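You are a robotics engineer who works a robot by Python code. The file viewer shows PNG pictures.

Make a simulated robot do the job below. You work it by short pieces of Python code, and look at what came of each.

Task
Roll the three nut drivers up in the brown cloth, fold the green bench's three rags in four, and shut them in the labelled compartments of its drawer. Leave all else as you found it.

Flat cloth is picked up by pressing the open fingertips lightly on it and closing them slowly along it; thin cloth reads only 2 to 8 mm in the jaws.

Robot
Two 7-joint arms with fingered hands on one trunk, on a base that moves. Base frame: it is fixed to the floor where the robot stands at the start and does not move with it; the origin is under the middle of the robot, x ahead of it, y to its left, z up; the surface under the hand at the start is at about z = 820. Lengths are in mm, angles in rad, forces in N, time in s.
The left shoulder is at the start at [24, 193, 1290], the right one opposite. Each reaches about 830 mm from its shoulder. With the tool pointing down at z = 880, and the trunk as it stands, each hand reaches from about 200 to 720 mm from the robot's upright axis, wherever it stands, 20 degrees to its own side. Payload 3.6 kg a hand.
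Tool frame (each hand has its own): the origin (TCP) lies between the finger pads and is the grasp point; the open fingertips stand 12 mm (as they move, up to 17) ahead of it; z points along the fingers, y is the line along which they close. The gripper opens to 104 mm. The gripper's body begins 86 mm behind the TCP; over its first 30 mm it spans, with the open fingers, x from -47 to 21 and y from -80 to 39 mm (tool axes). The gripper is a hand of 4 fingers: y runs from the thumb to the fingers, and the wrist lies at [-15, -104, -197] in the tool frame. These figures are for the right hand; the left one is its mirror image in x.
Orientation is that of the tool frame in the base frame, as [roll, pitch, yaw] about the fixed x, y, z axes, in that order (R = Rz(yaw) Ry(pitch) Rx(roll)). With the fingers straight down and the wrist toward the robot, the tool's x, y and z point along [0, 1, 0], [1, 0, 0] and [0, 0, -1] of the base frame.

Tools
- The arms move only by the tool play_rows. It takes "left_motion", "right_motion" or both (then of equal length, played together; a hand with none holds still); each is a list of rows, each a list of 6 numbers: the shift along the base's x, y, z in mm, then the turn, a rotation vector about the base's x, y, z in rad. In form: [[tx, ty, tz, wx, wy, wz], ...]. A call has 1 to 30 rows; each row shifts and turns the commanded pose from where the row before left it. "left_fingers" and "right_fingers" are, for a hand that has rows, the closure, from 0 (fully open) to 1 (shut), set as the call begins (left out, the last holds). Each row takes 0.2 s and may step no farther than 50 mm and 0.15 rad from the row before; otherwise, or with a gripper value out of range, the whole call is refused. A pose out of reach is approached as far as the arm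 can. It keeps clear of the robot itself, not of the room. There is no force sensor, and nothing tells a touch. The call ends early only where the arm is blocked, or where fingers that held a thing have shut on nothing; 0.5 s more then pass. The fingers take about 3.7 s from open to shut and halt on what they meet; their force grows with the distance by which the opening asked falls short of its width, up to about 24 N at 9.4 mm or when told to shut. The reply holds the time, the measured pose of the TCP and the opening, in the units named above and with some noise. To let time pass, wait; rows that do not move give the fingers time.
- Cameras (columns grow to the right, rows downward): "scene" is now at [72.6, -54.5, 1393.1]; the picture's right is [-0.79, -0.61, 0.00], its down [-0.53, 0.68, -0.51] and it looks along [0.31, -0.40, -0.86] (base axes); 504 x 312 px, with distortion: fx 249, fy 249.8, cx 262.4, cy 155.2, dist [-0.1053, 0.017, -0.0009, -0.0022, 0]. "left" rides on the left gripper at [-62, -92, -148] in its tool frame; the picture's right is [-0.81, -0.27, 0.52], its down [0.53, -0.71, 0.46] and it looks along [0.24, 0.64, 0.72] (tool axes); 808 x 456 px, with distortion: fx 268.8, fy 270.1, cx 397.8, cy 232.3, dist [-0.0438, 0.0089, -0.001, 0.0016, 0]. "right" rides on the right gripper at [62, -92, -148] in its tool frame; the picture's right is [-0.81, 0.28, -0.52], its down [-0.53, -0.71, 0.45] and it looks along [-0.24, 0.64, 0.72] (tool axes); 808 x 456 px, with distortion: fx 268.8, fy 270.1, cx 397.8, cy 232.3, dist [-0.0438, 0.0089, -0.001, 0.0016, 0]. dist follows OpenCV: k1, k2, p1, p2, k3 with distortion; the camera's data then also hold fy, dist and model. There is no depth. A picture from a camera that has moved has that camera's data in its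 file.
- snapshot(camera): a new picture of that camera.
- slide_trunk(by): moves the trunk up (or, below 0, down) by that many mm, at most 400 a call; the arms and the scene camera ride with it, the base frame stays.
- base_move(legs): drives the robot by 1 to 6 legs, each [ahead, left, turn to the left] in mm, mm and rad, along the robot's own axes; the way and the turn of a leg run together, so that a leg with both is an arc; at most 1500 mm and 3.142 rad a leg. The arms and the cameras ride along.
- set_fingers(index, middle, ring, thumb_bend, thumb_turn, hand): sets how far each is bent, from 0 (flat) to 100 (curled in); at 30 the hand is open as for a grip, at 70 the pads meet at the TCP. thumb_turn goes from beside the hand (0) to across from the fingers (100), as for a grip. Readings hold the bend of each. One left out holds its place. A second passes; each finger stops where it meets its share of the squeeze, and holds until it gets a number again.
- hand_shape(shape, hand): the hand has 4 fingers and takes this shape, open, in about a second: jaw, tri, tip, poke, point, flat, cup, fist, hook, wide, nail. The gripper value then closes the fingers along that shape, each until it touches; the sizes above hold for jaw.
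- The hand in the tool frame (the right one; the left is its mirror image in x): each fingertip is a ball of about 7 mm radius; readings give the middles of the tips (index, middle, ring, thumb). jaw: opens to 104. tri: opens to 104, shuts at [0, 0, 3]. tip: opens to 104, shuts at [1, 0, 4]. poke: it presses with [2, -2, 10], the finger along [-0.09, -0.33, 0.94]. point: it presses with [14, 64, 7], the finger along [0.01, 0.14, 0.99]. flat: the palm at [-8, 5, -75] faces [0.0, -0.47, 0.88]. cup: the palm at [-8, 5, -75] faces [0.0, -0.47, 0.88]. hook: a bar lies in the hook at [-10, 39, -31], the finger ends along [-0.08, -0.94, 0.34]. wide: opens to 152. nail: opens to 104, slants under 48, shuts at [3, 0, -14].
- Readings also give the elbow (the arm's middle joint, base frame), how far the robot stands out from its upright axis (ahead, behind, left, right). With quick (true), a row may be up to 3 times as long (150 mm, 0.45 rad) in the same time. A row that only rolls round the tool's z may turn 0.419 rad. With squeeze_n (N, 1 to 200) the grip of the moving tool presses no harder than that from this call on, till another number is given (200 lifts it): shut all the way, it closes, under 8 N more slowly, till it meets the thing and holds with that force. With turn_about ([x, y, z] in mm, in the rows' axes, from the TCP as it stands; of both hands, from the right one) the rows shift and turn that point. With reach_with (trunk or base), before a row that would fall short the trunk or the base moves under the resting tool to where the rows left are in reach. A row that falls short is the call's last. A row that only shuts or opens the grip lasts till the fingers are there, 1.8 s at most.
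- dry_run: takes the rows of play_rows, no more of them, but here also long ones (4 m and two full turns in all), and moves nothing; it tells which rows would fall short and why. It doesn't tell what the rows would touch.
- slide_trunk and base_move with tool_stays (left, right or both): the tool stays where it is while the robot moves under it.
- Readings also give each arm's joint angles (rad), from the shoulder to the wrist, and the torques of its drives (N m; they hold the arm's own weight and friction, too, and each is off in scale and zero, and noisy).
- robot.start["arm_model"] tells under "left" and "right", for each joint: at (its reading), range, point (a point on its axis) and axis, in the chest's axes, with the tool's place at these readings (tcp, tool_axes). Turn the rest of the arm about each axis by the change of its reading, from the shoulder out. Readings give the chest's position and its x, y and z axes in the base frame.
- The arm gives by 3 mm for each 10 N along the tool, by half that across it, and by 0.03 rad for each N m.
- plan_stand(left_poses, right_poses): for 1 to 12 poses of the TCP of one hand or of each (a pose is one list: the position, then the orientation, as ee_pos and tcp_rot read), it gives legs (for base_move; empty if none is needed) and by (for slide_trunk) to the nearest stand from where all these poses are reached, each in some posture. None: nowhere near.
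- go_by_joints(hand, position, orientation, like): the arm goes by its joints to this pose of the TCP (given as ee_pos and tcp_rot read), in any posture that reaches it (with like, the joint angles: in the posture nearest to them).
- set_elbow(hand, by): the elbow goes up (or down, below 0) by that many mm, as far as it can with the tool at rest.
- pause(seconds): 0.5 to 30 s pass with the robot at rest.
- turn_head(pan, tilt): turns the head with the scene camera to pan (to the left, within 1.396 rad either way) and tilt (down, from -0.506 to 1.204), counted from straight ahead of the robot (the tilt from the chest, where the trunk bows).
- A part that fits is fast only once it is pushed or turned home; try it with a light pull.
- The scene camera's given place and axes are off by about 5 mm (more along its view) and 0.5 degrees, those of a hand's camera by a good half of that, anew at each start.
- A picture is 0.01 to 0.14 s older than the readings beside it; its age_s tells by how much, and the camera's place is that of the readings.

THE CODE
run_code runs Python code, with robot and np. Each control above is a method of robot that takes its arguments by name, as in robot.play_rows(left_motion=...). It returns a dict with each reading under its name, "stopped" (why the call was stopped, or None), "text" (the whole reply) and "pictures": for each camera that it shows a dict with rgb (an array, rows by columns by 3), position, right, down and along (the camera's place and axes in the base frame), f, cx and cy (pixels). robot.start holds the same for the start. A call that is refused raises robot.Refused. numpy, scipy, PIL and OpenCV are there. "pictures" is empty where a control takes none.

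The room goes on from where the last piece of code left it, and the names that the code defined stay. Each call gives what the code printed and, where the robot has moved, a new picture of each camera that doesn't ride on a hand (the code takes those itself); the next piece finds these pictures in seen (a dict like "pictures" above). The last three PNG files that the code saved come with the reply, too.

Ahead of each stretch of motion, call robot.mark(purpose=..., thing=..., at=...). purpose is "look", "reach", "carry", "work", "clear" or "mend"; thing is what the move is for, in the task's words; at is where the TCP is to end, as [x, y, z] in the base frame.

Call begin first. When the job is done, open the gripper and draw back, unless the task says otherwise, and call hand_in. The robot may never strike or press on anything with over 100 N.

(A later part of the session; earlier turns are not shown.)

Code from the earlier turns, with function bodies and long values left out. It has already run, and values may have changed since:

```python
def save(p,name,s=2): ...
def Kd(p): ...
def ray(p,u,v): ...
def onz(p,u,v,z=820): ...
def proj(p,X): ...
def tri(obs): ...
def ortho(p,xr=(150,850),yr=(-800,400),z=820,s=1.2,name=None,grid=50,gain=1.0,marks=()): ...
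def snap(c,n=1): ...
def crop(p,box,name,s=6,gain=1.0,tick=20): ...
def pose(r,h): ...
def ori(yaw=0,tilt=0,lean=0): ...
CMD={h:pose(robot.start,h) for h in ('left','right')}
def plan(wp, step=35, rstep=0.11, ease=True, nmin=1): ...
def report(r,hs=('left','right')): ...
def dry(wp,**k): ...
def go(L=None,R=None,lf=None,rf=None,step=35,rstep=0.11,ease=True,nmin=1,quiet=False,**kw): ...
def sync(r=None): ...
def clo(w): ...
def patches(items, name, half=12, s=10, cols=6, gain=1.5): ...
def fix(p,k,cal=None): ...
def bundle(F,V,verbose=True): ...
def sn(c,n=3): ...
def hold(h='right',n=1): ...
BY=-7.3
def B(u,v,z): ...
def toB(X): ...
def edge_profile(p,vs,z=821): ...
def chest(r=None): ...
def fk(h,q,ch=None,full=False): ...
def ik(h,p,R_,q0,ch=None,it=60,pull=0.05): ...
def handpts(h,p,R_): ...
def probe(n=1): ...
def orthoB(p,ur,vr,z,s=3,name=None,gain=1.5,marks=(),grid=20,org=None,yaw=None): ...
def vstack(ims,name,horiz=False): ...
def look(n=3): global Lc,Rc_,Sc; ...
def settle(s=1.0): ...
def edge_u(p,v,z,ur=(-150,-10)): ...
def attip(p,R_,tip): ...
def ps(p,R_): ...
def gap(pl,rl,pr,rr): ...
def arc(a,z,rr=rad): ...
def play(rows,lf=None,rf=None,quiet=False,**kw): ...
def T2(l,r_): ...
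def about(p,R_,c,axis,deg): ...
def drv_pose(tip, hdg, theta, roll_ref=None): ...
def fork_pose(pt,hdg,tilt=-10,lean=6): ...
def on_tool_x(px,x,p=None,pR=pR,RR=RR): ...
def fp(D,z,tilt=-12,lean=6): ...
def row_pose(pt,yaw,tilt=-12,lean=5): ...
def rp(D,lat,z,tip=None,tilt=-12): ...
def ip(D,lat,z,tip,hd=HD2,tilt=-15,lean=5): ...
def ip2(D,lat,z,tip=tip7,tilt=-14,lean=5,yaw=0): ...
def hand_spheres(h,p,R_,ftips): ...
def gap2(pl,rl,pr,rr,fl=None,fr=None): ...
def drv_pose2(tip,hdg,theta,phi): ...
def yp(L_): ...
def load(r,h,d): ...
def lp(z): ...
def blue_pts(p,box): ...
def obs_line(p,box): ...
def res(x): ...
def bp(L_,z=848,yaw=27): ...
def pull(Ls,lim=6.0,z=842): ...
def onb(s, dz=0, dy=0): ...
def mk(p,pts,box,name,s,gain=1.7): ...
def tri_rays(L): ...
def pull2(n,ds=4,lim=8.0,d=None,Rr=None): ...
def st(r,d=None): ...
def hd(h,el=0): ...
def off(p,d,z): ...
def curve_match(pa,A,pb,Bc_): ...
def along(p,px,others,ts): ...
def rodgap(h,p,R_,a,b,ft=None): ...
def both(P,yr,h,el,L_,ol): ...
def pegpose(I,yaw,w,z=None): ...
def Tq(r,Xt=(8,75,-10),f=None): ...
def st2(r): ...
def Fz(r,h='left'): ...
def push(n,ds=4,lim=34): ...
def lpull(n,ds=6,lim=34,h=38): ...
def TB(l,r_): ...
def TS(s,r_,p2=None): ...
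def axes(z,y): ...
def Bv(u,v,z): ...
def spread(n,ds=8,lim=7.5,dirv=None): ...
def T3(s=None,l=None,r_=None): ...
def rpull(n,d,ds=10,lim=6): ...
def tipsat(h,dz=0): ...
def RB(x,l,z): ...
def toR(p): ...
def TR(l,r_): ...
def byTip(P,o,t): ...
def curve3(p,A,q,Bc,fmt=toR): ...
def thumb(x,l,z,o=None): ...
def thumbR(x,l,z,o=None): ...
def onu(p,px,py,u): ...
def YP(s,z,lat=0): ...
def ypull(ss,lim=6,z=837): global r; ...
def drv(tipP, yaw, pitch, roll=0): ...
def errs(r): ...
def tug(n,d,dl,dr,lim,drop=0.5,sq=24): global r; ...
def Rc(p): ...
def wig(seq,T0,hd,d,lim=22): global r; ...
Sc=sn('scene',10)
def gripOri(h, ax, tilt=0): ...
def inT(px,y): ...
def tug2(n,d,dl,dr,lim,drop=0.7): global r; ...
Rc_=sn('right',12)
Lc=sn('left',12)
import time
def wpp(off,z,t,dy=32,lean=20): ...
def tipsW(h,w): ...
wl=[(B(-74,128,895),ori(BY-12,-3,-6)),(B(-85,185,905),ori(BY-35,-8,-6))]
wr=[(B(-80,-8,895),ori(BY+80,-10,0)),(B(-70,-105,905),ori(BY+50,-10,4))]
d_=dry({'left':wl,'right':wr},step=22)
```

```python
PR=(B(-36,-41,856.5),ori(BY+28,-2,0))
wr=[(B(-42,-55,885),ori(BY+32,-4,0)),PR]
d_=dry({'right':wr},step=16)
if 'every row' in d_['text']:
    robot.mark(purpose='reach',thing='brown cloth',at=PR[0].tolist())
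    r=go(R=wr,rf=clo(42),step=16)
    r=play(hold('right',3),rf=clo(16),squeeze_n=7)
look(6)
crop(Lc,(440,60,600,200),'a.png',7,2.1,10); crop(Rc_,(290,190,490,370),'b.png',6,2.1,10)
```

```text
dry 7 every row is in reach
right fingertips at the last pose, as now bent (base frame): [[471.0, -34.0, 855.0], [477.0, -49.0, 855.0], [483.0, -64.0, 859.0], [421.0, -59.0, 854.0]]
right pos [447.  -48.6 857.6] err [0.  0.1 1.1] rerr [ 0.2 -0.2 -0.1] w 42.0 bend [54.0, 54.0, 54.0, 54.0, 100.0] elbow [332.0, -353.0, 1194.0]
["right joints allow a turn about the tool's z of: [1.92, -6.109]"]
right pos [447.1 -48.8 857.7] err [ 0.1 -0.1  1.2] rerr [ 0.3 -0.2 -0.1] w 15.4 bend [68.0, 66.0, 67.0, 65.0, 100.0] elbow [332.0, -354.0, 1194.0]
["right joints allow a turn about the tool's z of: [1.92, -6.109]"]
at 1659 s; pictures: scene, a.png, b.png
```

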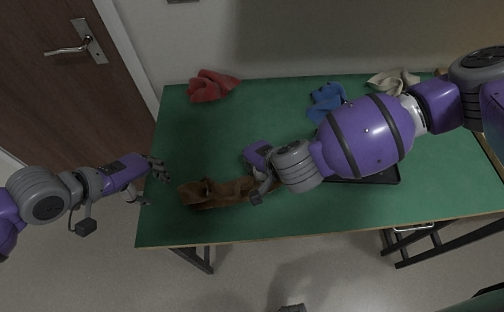

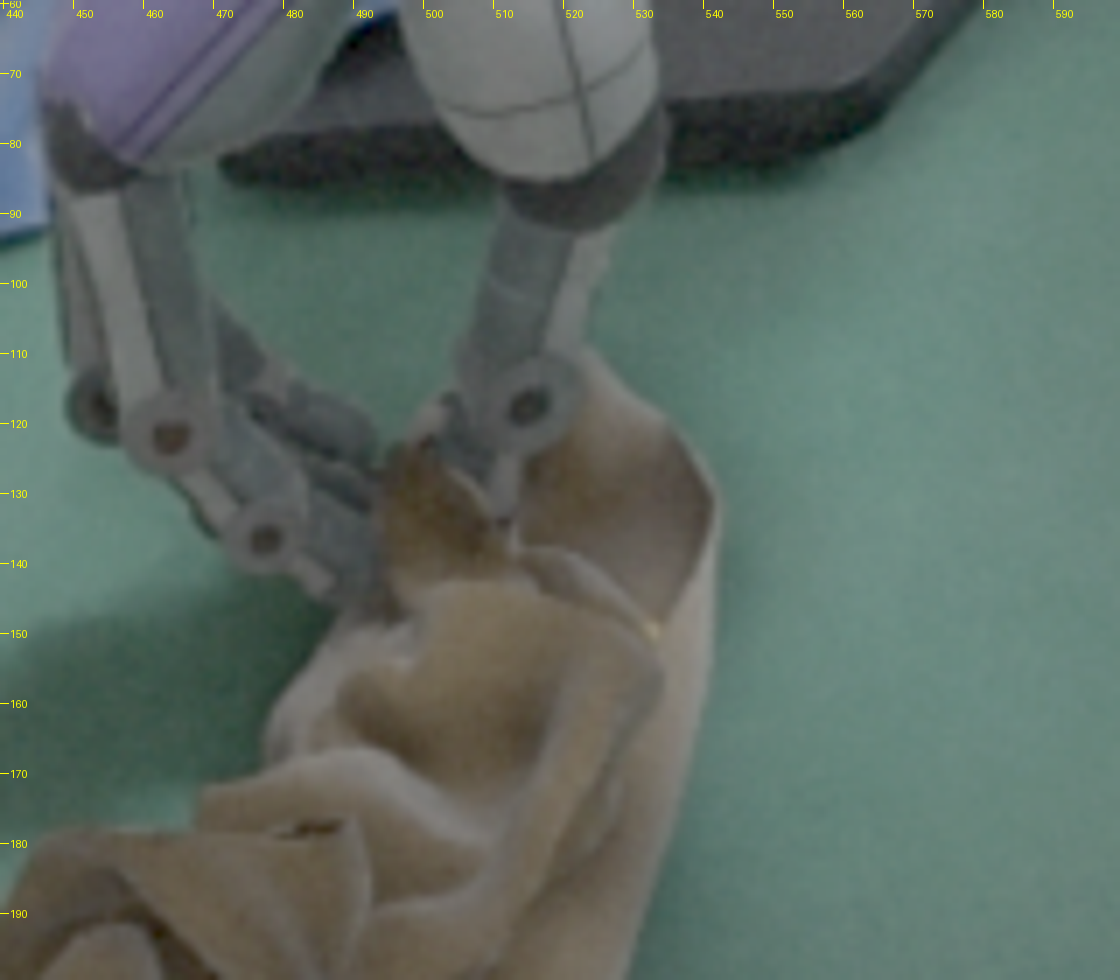

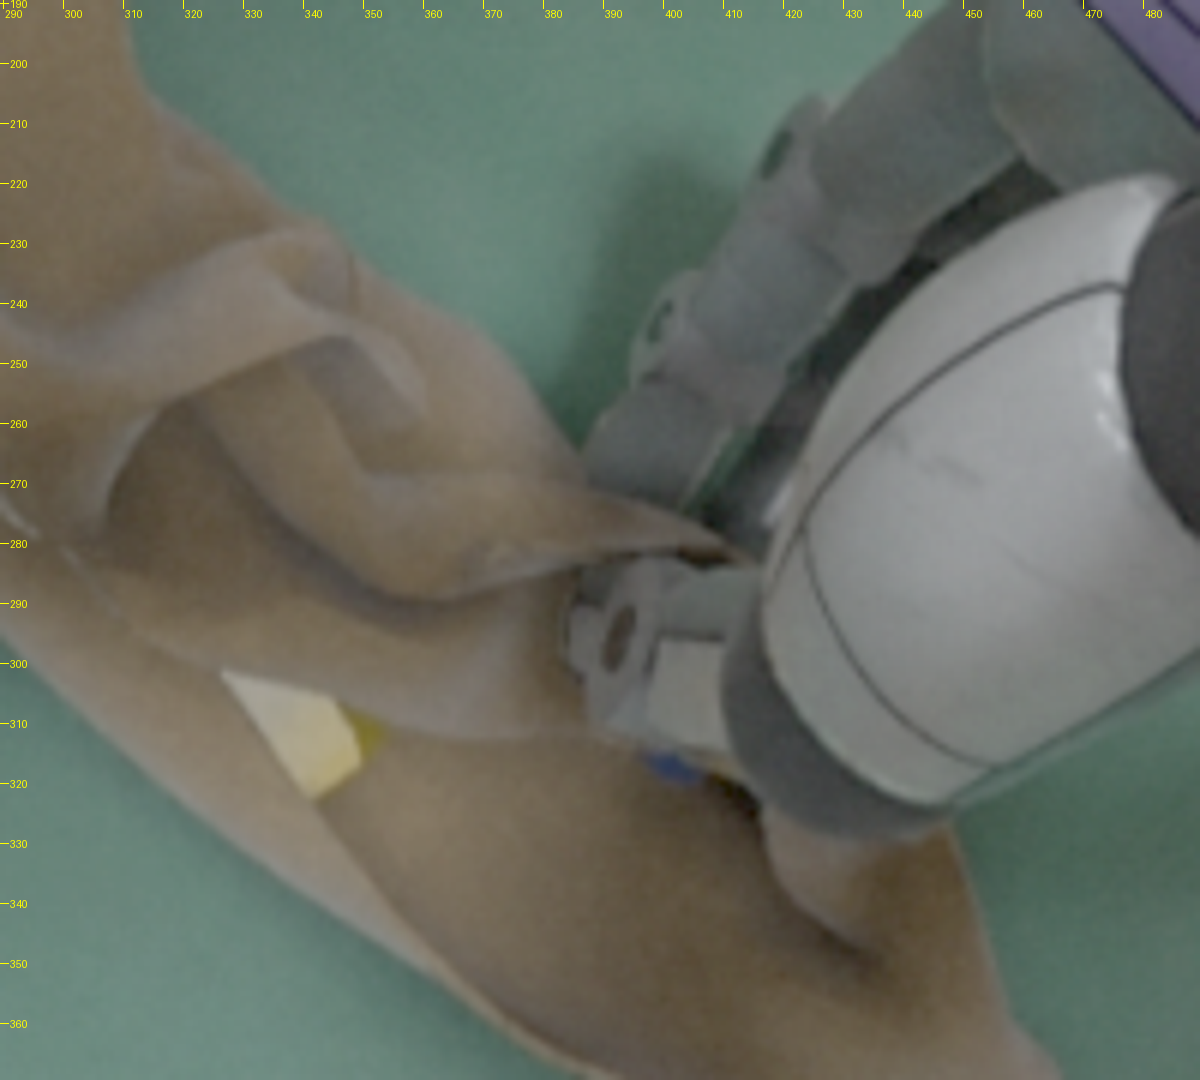

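```python
r=play(hold('right',3),rf=1.0,squeeze_n=16)
wr=[(B(-46,-42,874),ori(BY+26,-2,0)),(B(-82,-46,876),ori(BY+22,-2,0))]
d_=dry({'right':wr},step=10)
if 'every row' in d_['text']:
    robot.mark(purpose='work',thing='brown cloth',at=B(-105,-45,850).tolist())
    r=go(R=wr,step=10)
look(6)
crop(Lc,(410,70,610,300),'a.png',5,2.1,10); crop(Rc_,(240,150,520,400),'b.png',4,2.1,10); orthoB(Sc,(-160,60),(-180,200),835,3.5,'c.png',1.8)
```

```text
right pos [447.  -48.8 857.7] err [ 0.  -0.1  1.2] rerr [ 0.3 -0.2 -0.1] w 7.6 bend [70.0, 70.0, 70.0, 69.0, 100.0] elbow [332.0, -354.0, 1194.0]
["right joints allow a turn about the tool's z of: [1.92, -6.109]"]
dry 7 every row is in reach
right fingertips at the last pose, as now bent (base frame): [[409.0, -40.0, 874.0], [413.0, -56.0, 874.0], [414.0, -73.0, 877.0], [398.0, -48.0, 877.0]]
right pos [401.2 -48.  877.2] err [ 0.5 -0.2  1.2] rerr [ 0.2 -0.3  0.1] w 3.4 bend [69.0, 70.0, 71.0, 71.0, 100.0] elbow [327.0, -356.0, 1185.0]
["right joints allow a turn about the tool's z of: [1.571, -1.222]"]
at 1662 s; pictures: scene, a.png, b.png, c.png
```

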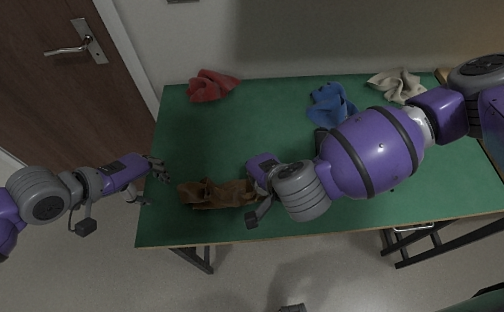

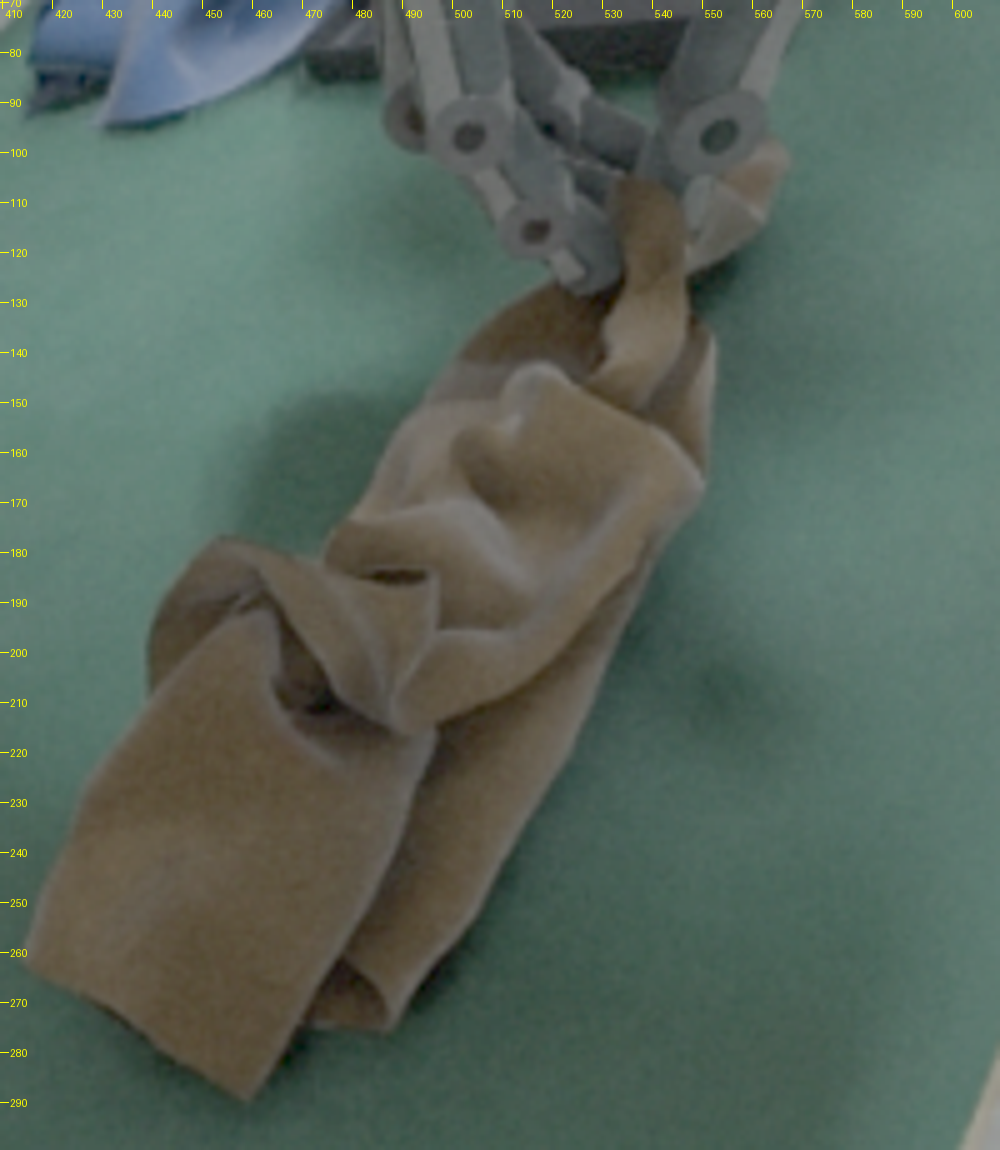

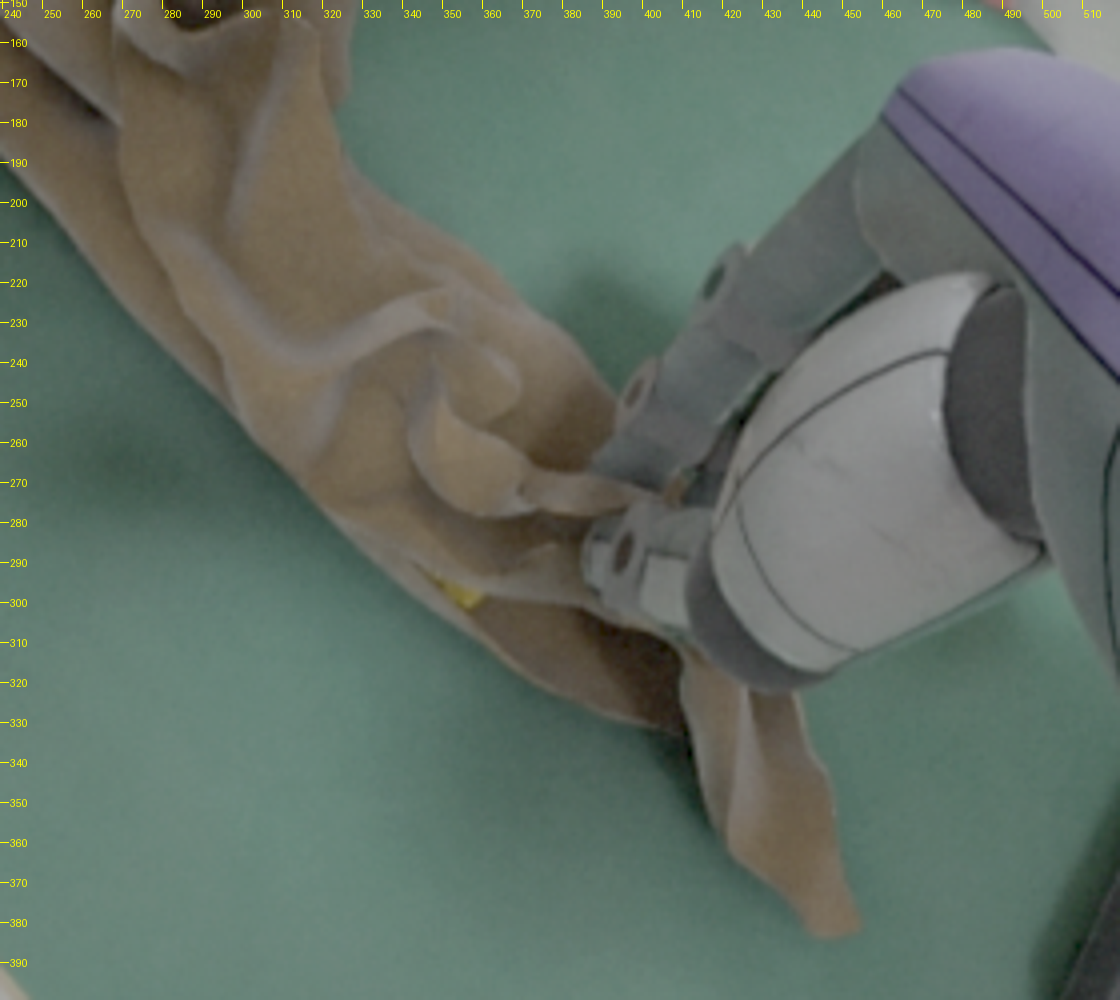

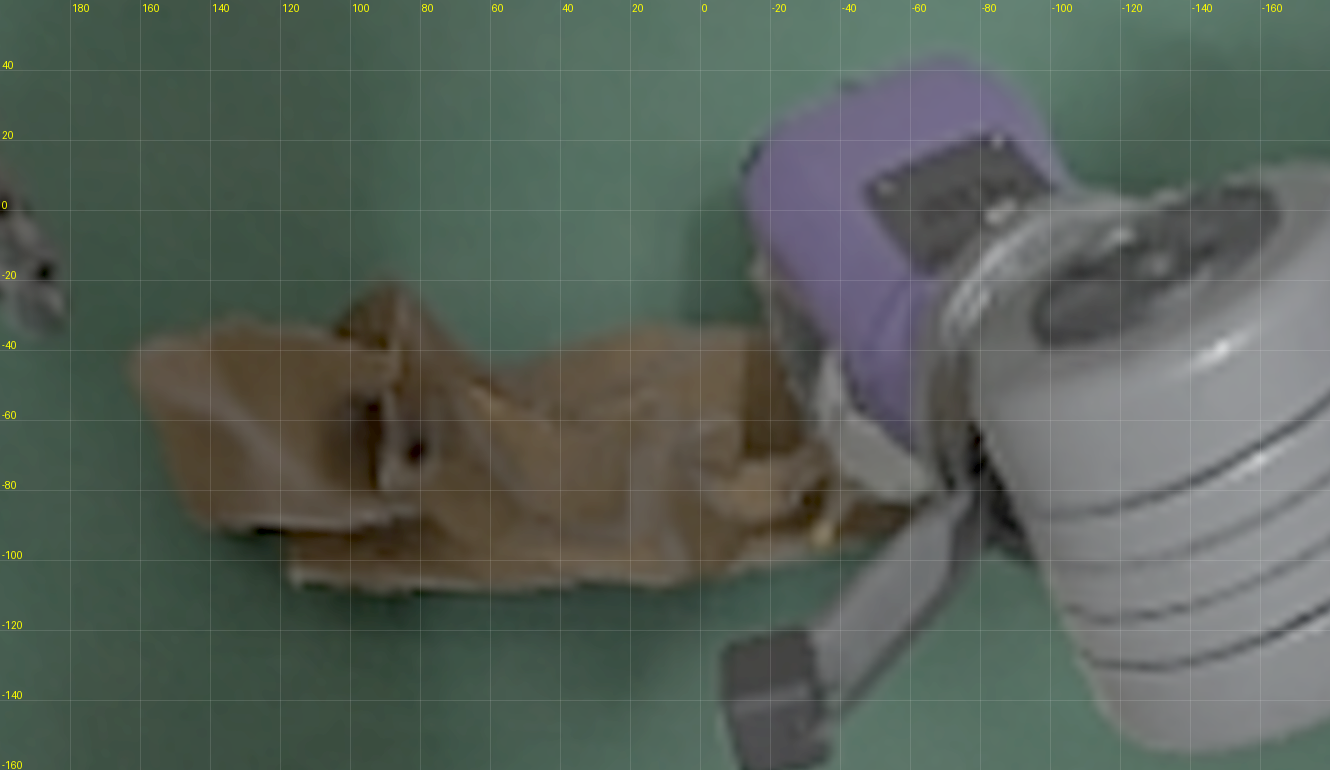

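```python
r=go(R=[(B(-97,-42,868),ori(BY+15,-2,0)),(B(-108,-38,853),ori(BY+10,-2,0))],step=8)
look(3); crop(Rc_,(240,150,520,400),'a.png',4,2.1,10)
robot.mark(purpose='clear',thing='brown cloth',at=B(-85,-40,900).tolist())
r=play(hold('right',2),rf=clo(22),quiet=True)
wr=[(B(-110,-38,880),ori(BY+10,-2,0)),(B(-85,-45,905),ori(BY+8,-3,0))]
r=go(R=wr,rf=clo(70),step=18)
look(6)
crop(Lc,(410,70,610,300),'b.png',5,2.1,10); crop(Rc_,(200,170,560,430),'c.png',3,2.1,10)
```

```text
right pos [376.3 -37.4 854. ] err [ 0.4 -0.8  1. ] rerr [ 0.  -0.2  0.2] w 3.4 bend [69.0, 70.0, 71.0, 71.0, 100.0] elbow [326.0, -324.0, 1144.0]
["right joints allow a turn about the tool's z of: [1.222, -1.571]"]
right pos [398.5 -46.4 905.9] err [0.6 0.  0.9] rerr [ 0.1 -0.1  0.1] w 68.0 bend [44.0, 43.0, 43.0, 44.0, 99.0] elbow [333.0, -338.0, 1174.0]
["right joints allow a turn about the tool's z of: [1.222, -1.396]"]
at 1666 s; pictures: scene, a.png, b.png, c.png
```

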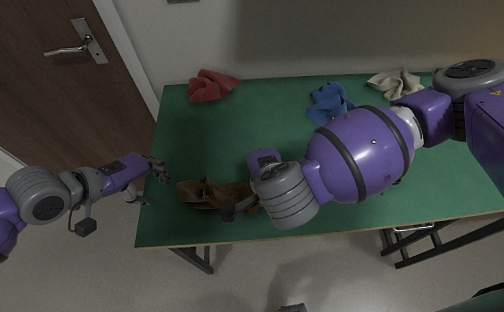

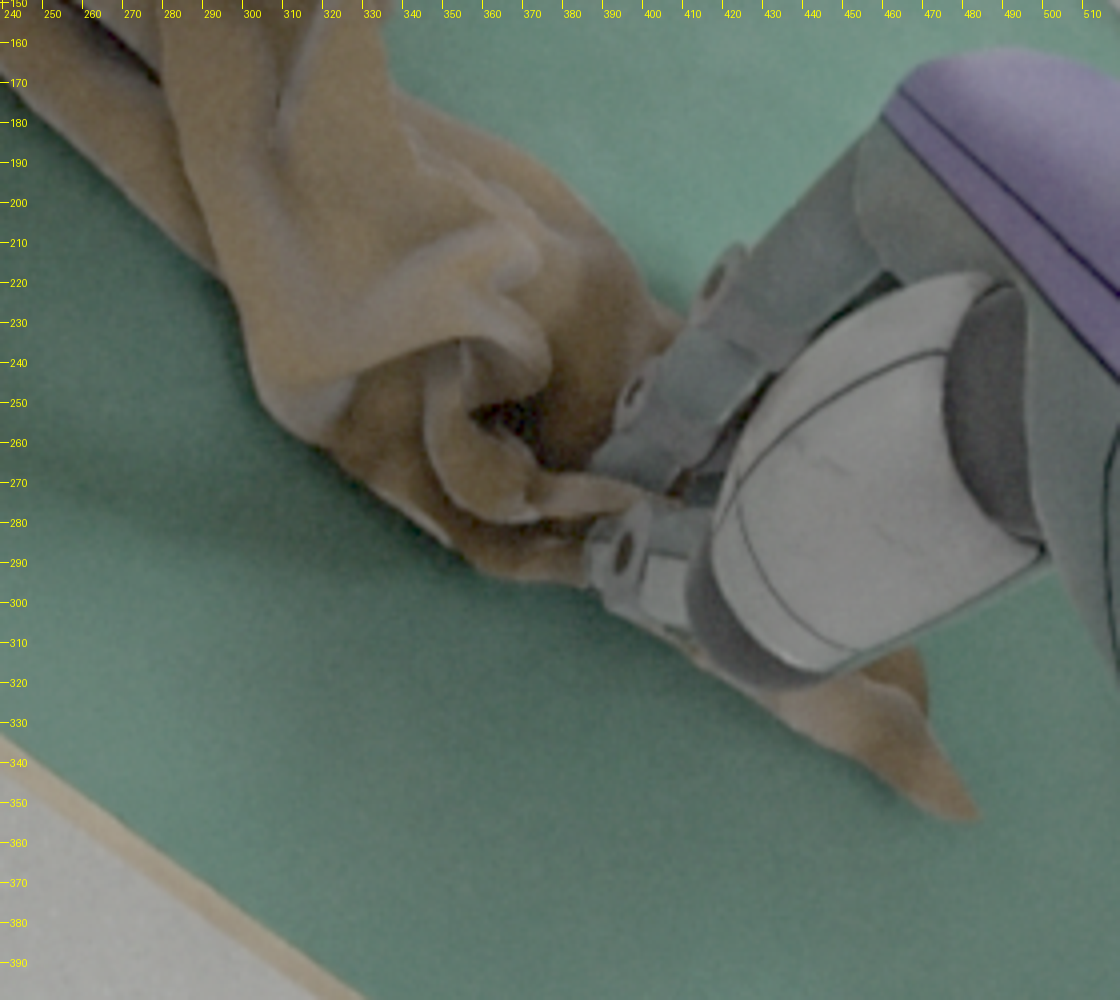

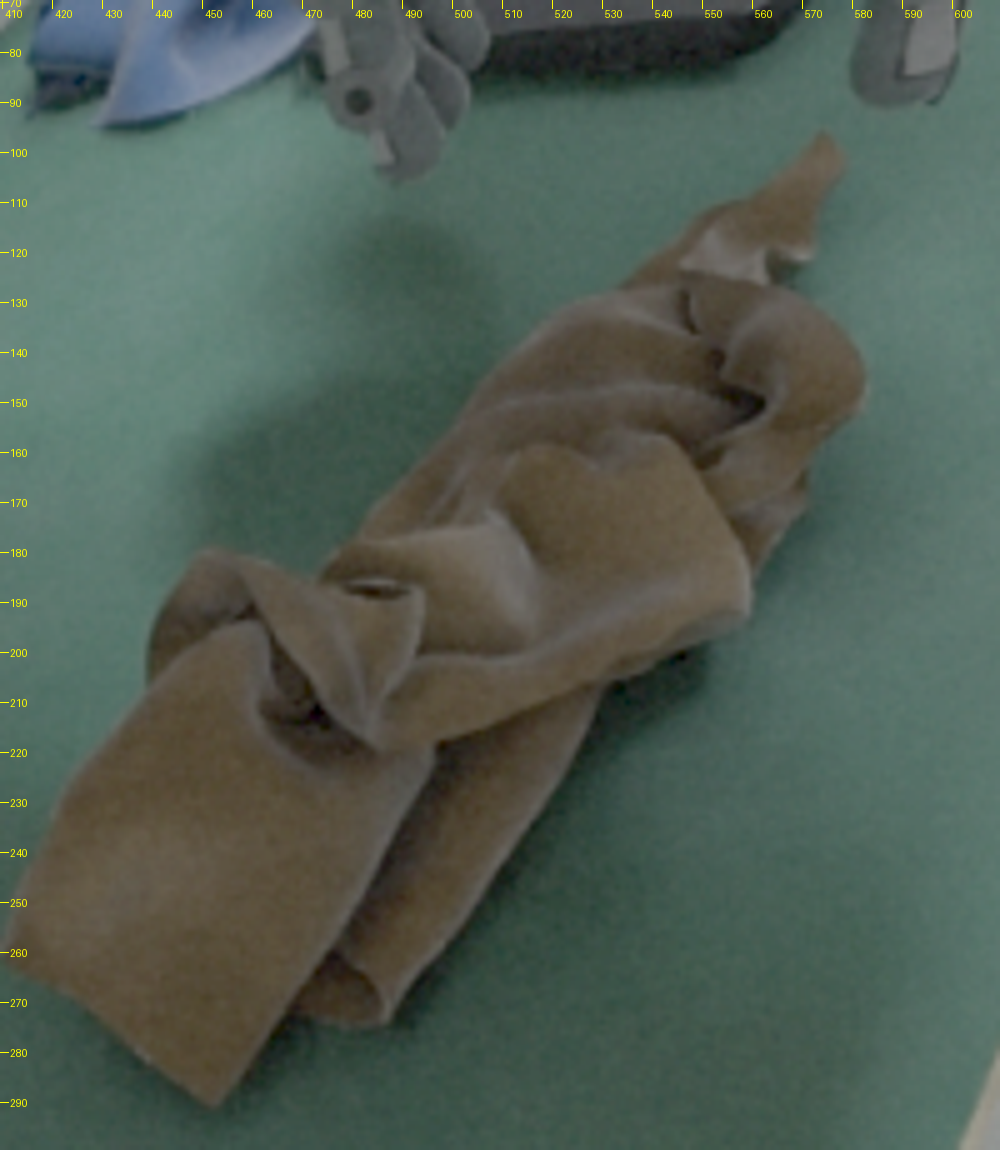

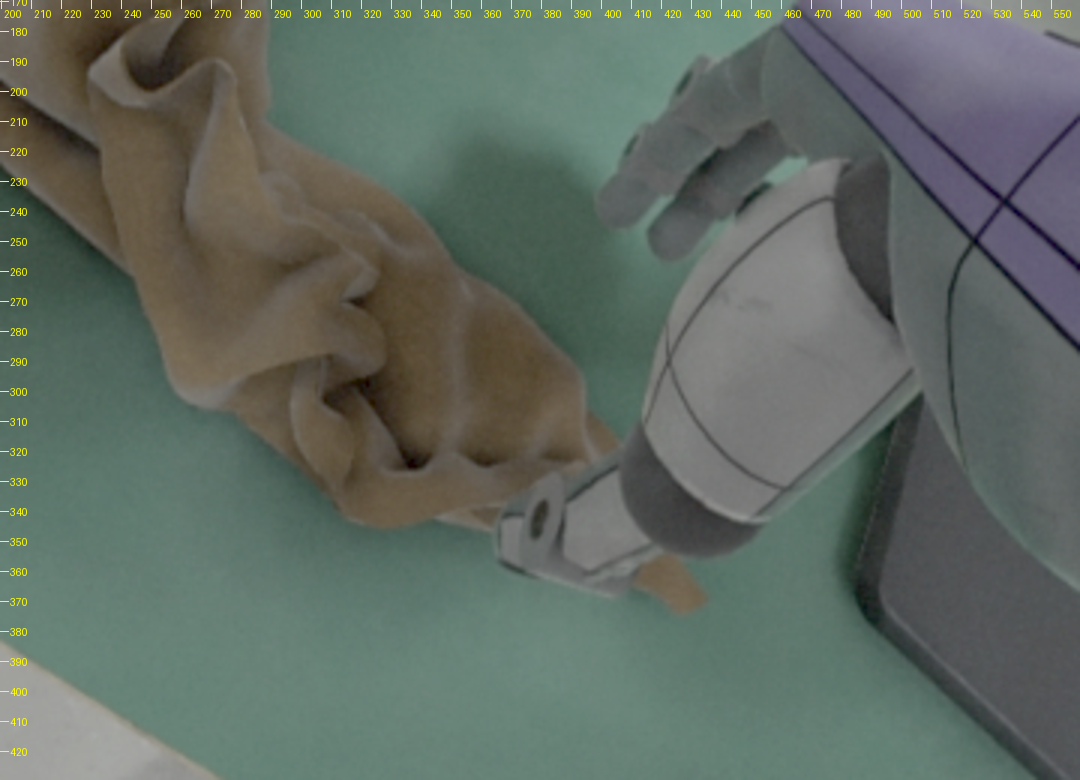

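```python
print(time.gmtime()[3:6])
print('ridge',T3(None,(545,160),(297,287)),T3(None,(515,160),(310,250)),T3(None,(558,190),(262,303)))
print('K2 lobe near edge',T3(None,(495,218),(226,215)))
orthoB(Lc,(-150,0),(-100,180),850,4,'a.png',2.0,grid=10); orthoB(Rc_,(-150,0),(-100,180),850,4,'b.png',2.0,grid=10)
```

```text
(16, 59, 39)
ridge (array([-111.,    8.,  863.]), array([0.4, 0.4]), 184) (array([-87.,  18., 870.]), array([1., 1.]), 171) (array([-125.,   21.,  840.]), array([0.5, 0.5]), 181)
K2 lobe near edge (array([-97.,  81., 859.]), array([0.8, 0.8]), 115)
at 1666 s; pictures: a.png, b.png
```

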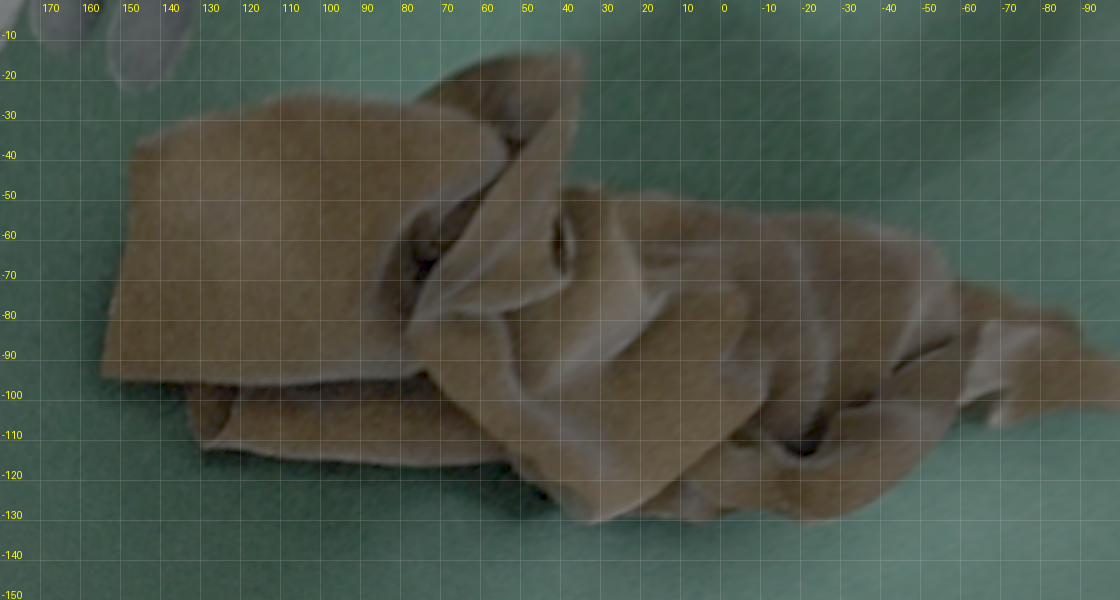

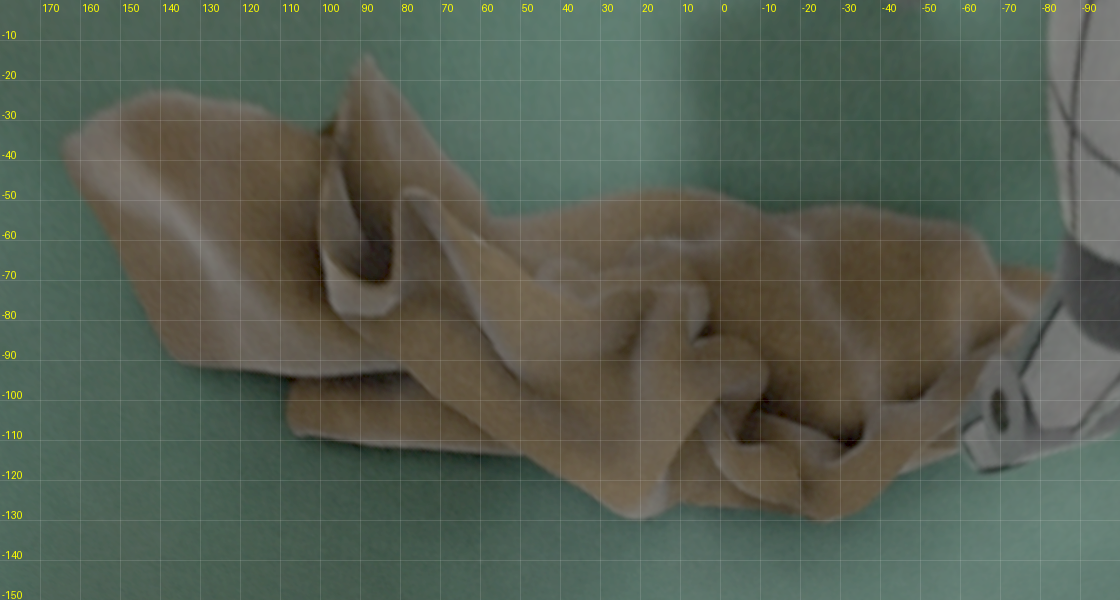

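```python
PR=(B(-106,14,861),ori(BY+82,-4,0))
wr=[(B(-100,0,898),ori(BY+65,-4,0)),(B(-106,13,882),ori(BY+82,-4,0)),PR]
print([gap2(*CMD['left'],*b) for b in wr])
d_=dry({'right':wr},step=18)
if 'every row' in d_['text']:
    robot.mark(purpose='mend',thing='brown cloth',at=PR[0].tolist())
    r=go(R=wr,rf=clo(42),step=18,squeeze_n=7)
    r=play(hold('right',3),rf=clo(16),squeeze_n=7)
    r=play(hold('right',3),rf=1.0,squeeze_n=16)
    wr=[(B(-98,14,885),ori(BY+82,-4,0)),(B(-45,20,905),ori(BY+82,-4,0)),(B(15,24,895),ori(BY+82,-4,0))]
    d_=dry({'right':wr},step=14)
    if 'every row' in d_['text']:
        robot.mark(purpose='mend',thing='brown cloth',at=wr[-1][0].tolist())
        r=go(R=wr,step=14)
look(6)
crop(Lc,(340,60,640,330),'a.png',4,2.1,10); crop(Rc_,(150,150,500,456),'b.png',3,2.1,10); orthoB(Sc,(-160,100),(-180,200),835,3.5,'c.png',1.8)
```

```text
[(np.float64(104.4), 1, 1), (np.float64(88.2), 1, 12), (np.float64(89.5), 1, 12)]
dry 15 every row is in reach
right fingertips at the last pose, as now bent (base frame): [[390.0, 56.0, 861.0], [407.0, 52.0, 861.0], [422.0, 48.0, 865.0], [374.0, -27.0, 856.0]]
right pos [384.9  14.3 862.2] err [ 0.4 -0.5  1.2] rerr [-0.1  0.   0.1] w 43.1 bend [54.0, 54.0, 54.0, 52.0, 100.0] elbow [363.0, -321.0, 1243.0]
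["right joints allow a turn about the tool's z of: [2.618, -5.236]"]
right pos [384.9  14.3 862.2] err [ 0.4 -0.5  1.2] rerr [-0.1  0.   0. ] w 13.2 bend [69.0, 68.0, 70.0, 65.0, 100.0] elbow [363.0, -321.0, 1243.0]
["right joints allow a turn about the tool's z of: [2.618, -5.236]"]
right pos [384.9  14.3 862.2] err [ 0.4 -0.5  1.2] rerr [-0.1  0.   0. ] w 4.5 bend [70.0, 70.0, 71.0, 68.0, 100.0] elbow [363.0, -321.0, 1243.0]
["right joints allow a turn about the tool's z of: [2.618, -5.236]"]
dry 12 every row is in reach
right fingertips at the last pose, as now bent (base frame): [[503.0, 19.0, 894.0], [519.0, 12.0, 894.0], [534.0, 5.0, 895.0], [504.0, 4.0, 895.0]]
right pos [506.4   8.5 895.7] err [ 0.6 -0.8  0.7] rerr [-0.1  0.   0. ] w 1.1 bend [70.0, 71.0, 72.0, 69.0, 100.0] elbow [385.0, -263.0, 1307.0]
["right joints allow a turn about the tool's z of: [3.316, -6.283]"]
at 1679 s; pictures: scene, a.png, b.png, c.png
```

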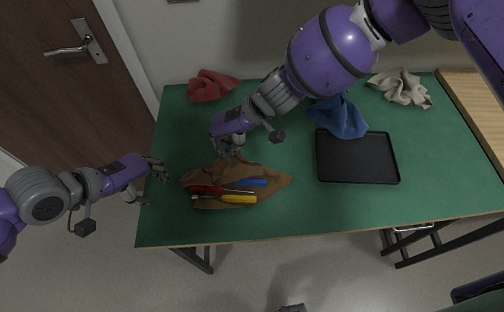

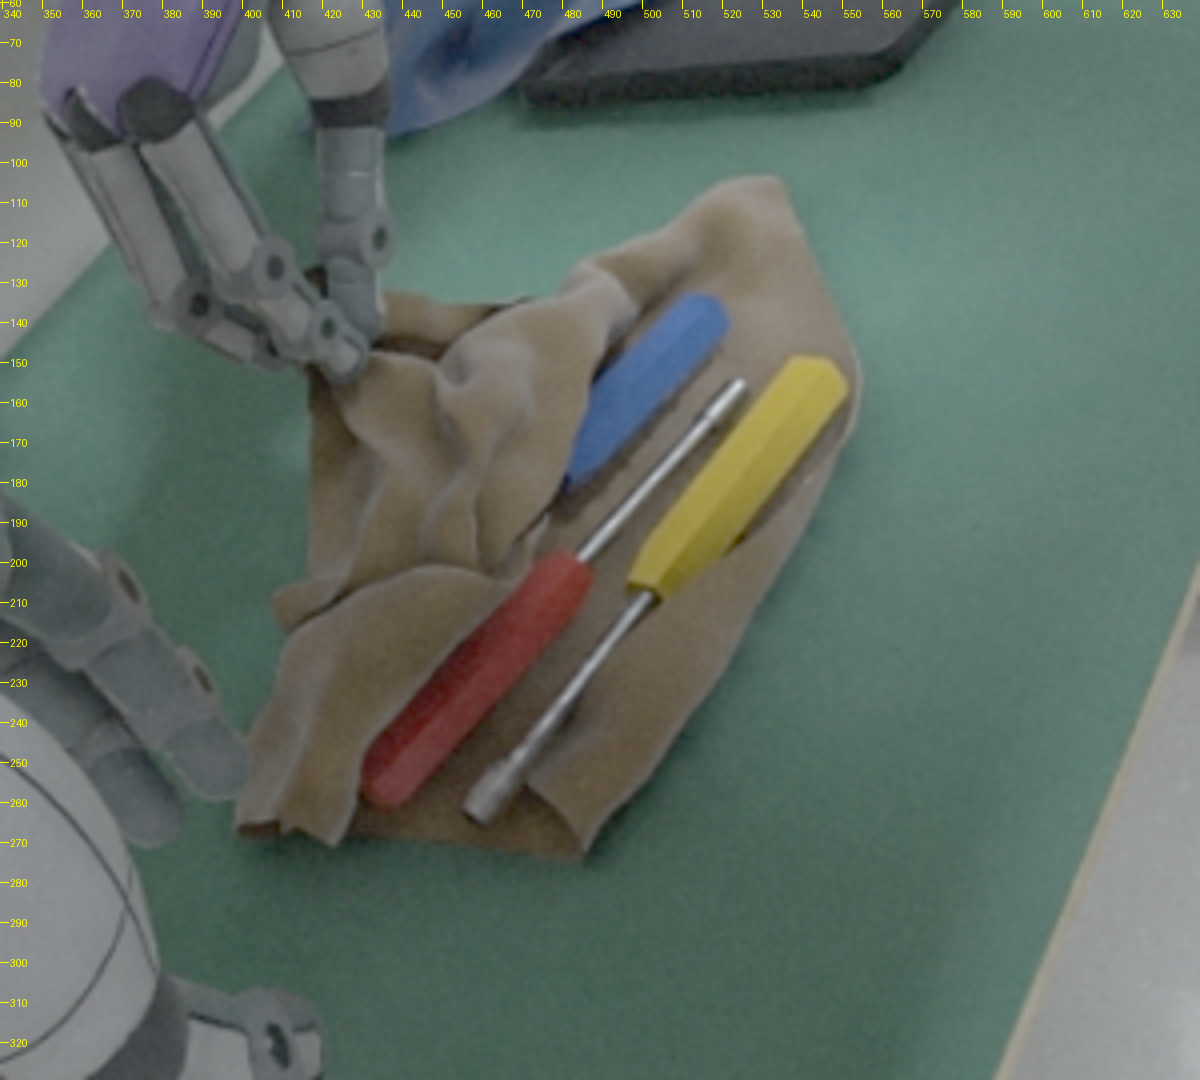

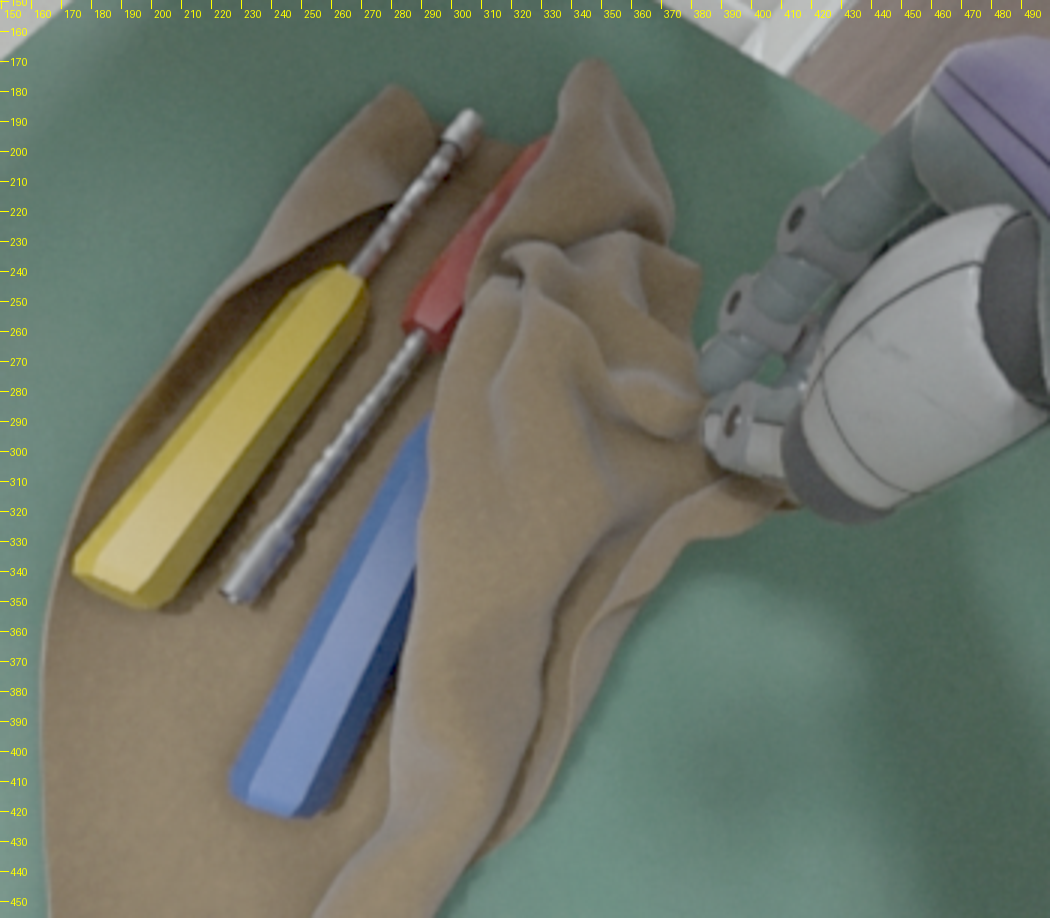

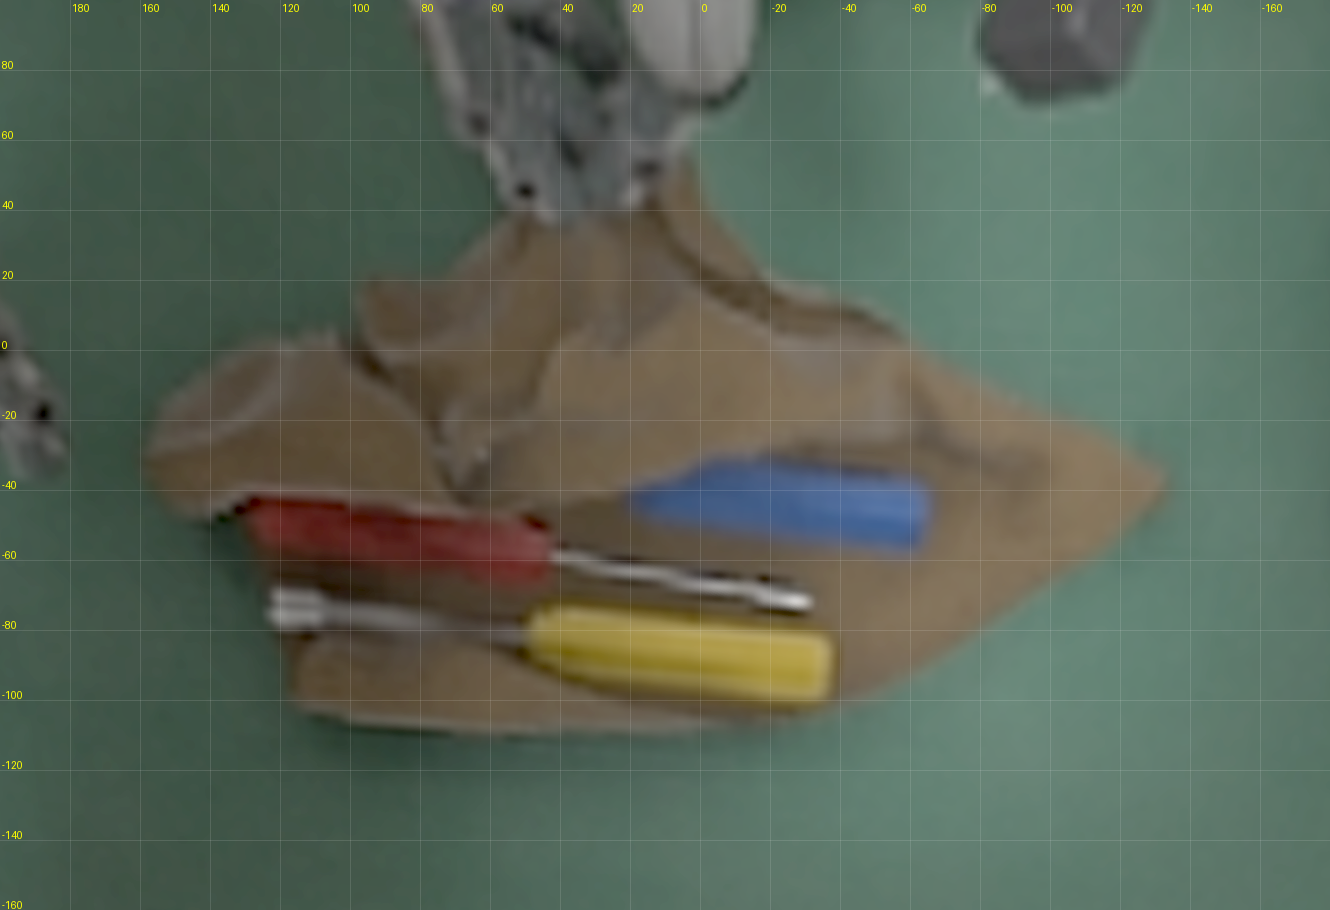

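```python
wr=[(B(30,30,915),ori(BY+80,-8,0)),(B(15,38,960),ori(BY+78,-16,0))]
d_=dry({'right':wr},step=9)
if 'every row' in d_['text']:
    robot.mark(purpose='mend',thing='brown cloth',at=wr[-1][0].tolist())
    r=go(R=wr,step=9)
look(5)
crop(Lc,(300,20,640,330),'a.png',3,2.1,10); crop(Rc_,(150,150,500,456),'b.png',3,2.1,10); orthoB(Sc,(-180,100),(-180,200),830,3,'c.png',1.8)
```

```text
dry 10 every row is in reach
right fingertips at the last pose, as now bent (base frame): [[503.0, 32.0, 959.0], [520.0, 23.0, 960.0], [534.0, 14.0, 960.0], [506.0, 18.0, 958.0]]
right pos [508.   22.7 960.7] err [ 0.4 -0.5  0.7] rerr [0.1 0.3 0.1] w 1.1 bend [70.0, 71.0, 72.0, 69.0, 100.0] elbow [361.9, -328.9, 1299.0]
["right joints allow a turn about the tool's z of: [2.967, -5.236]"]
at 1683 s; pictures: scene, a.png, b.png, c.png
```

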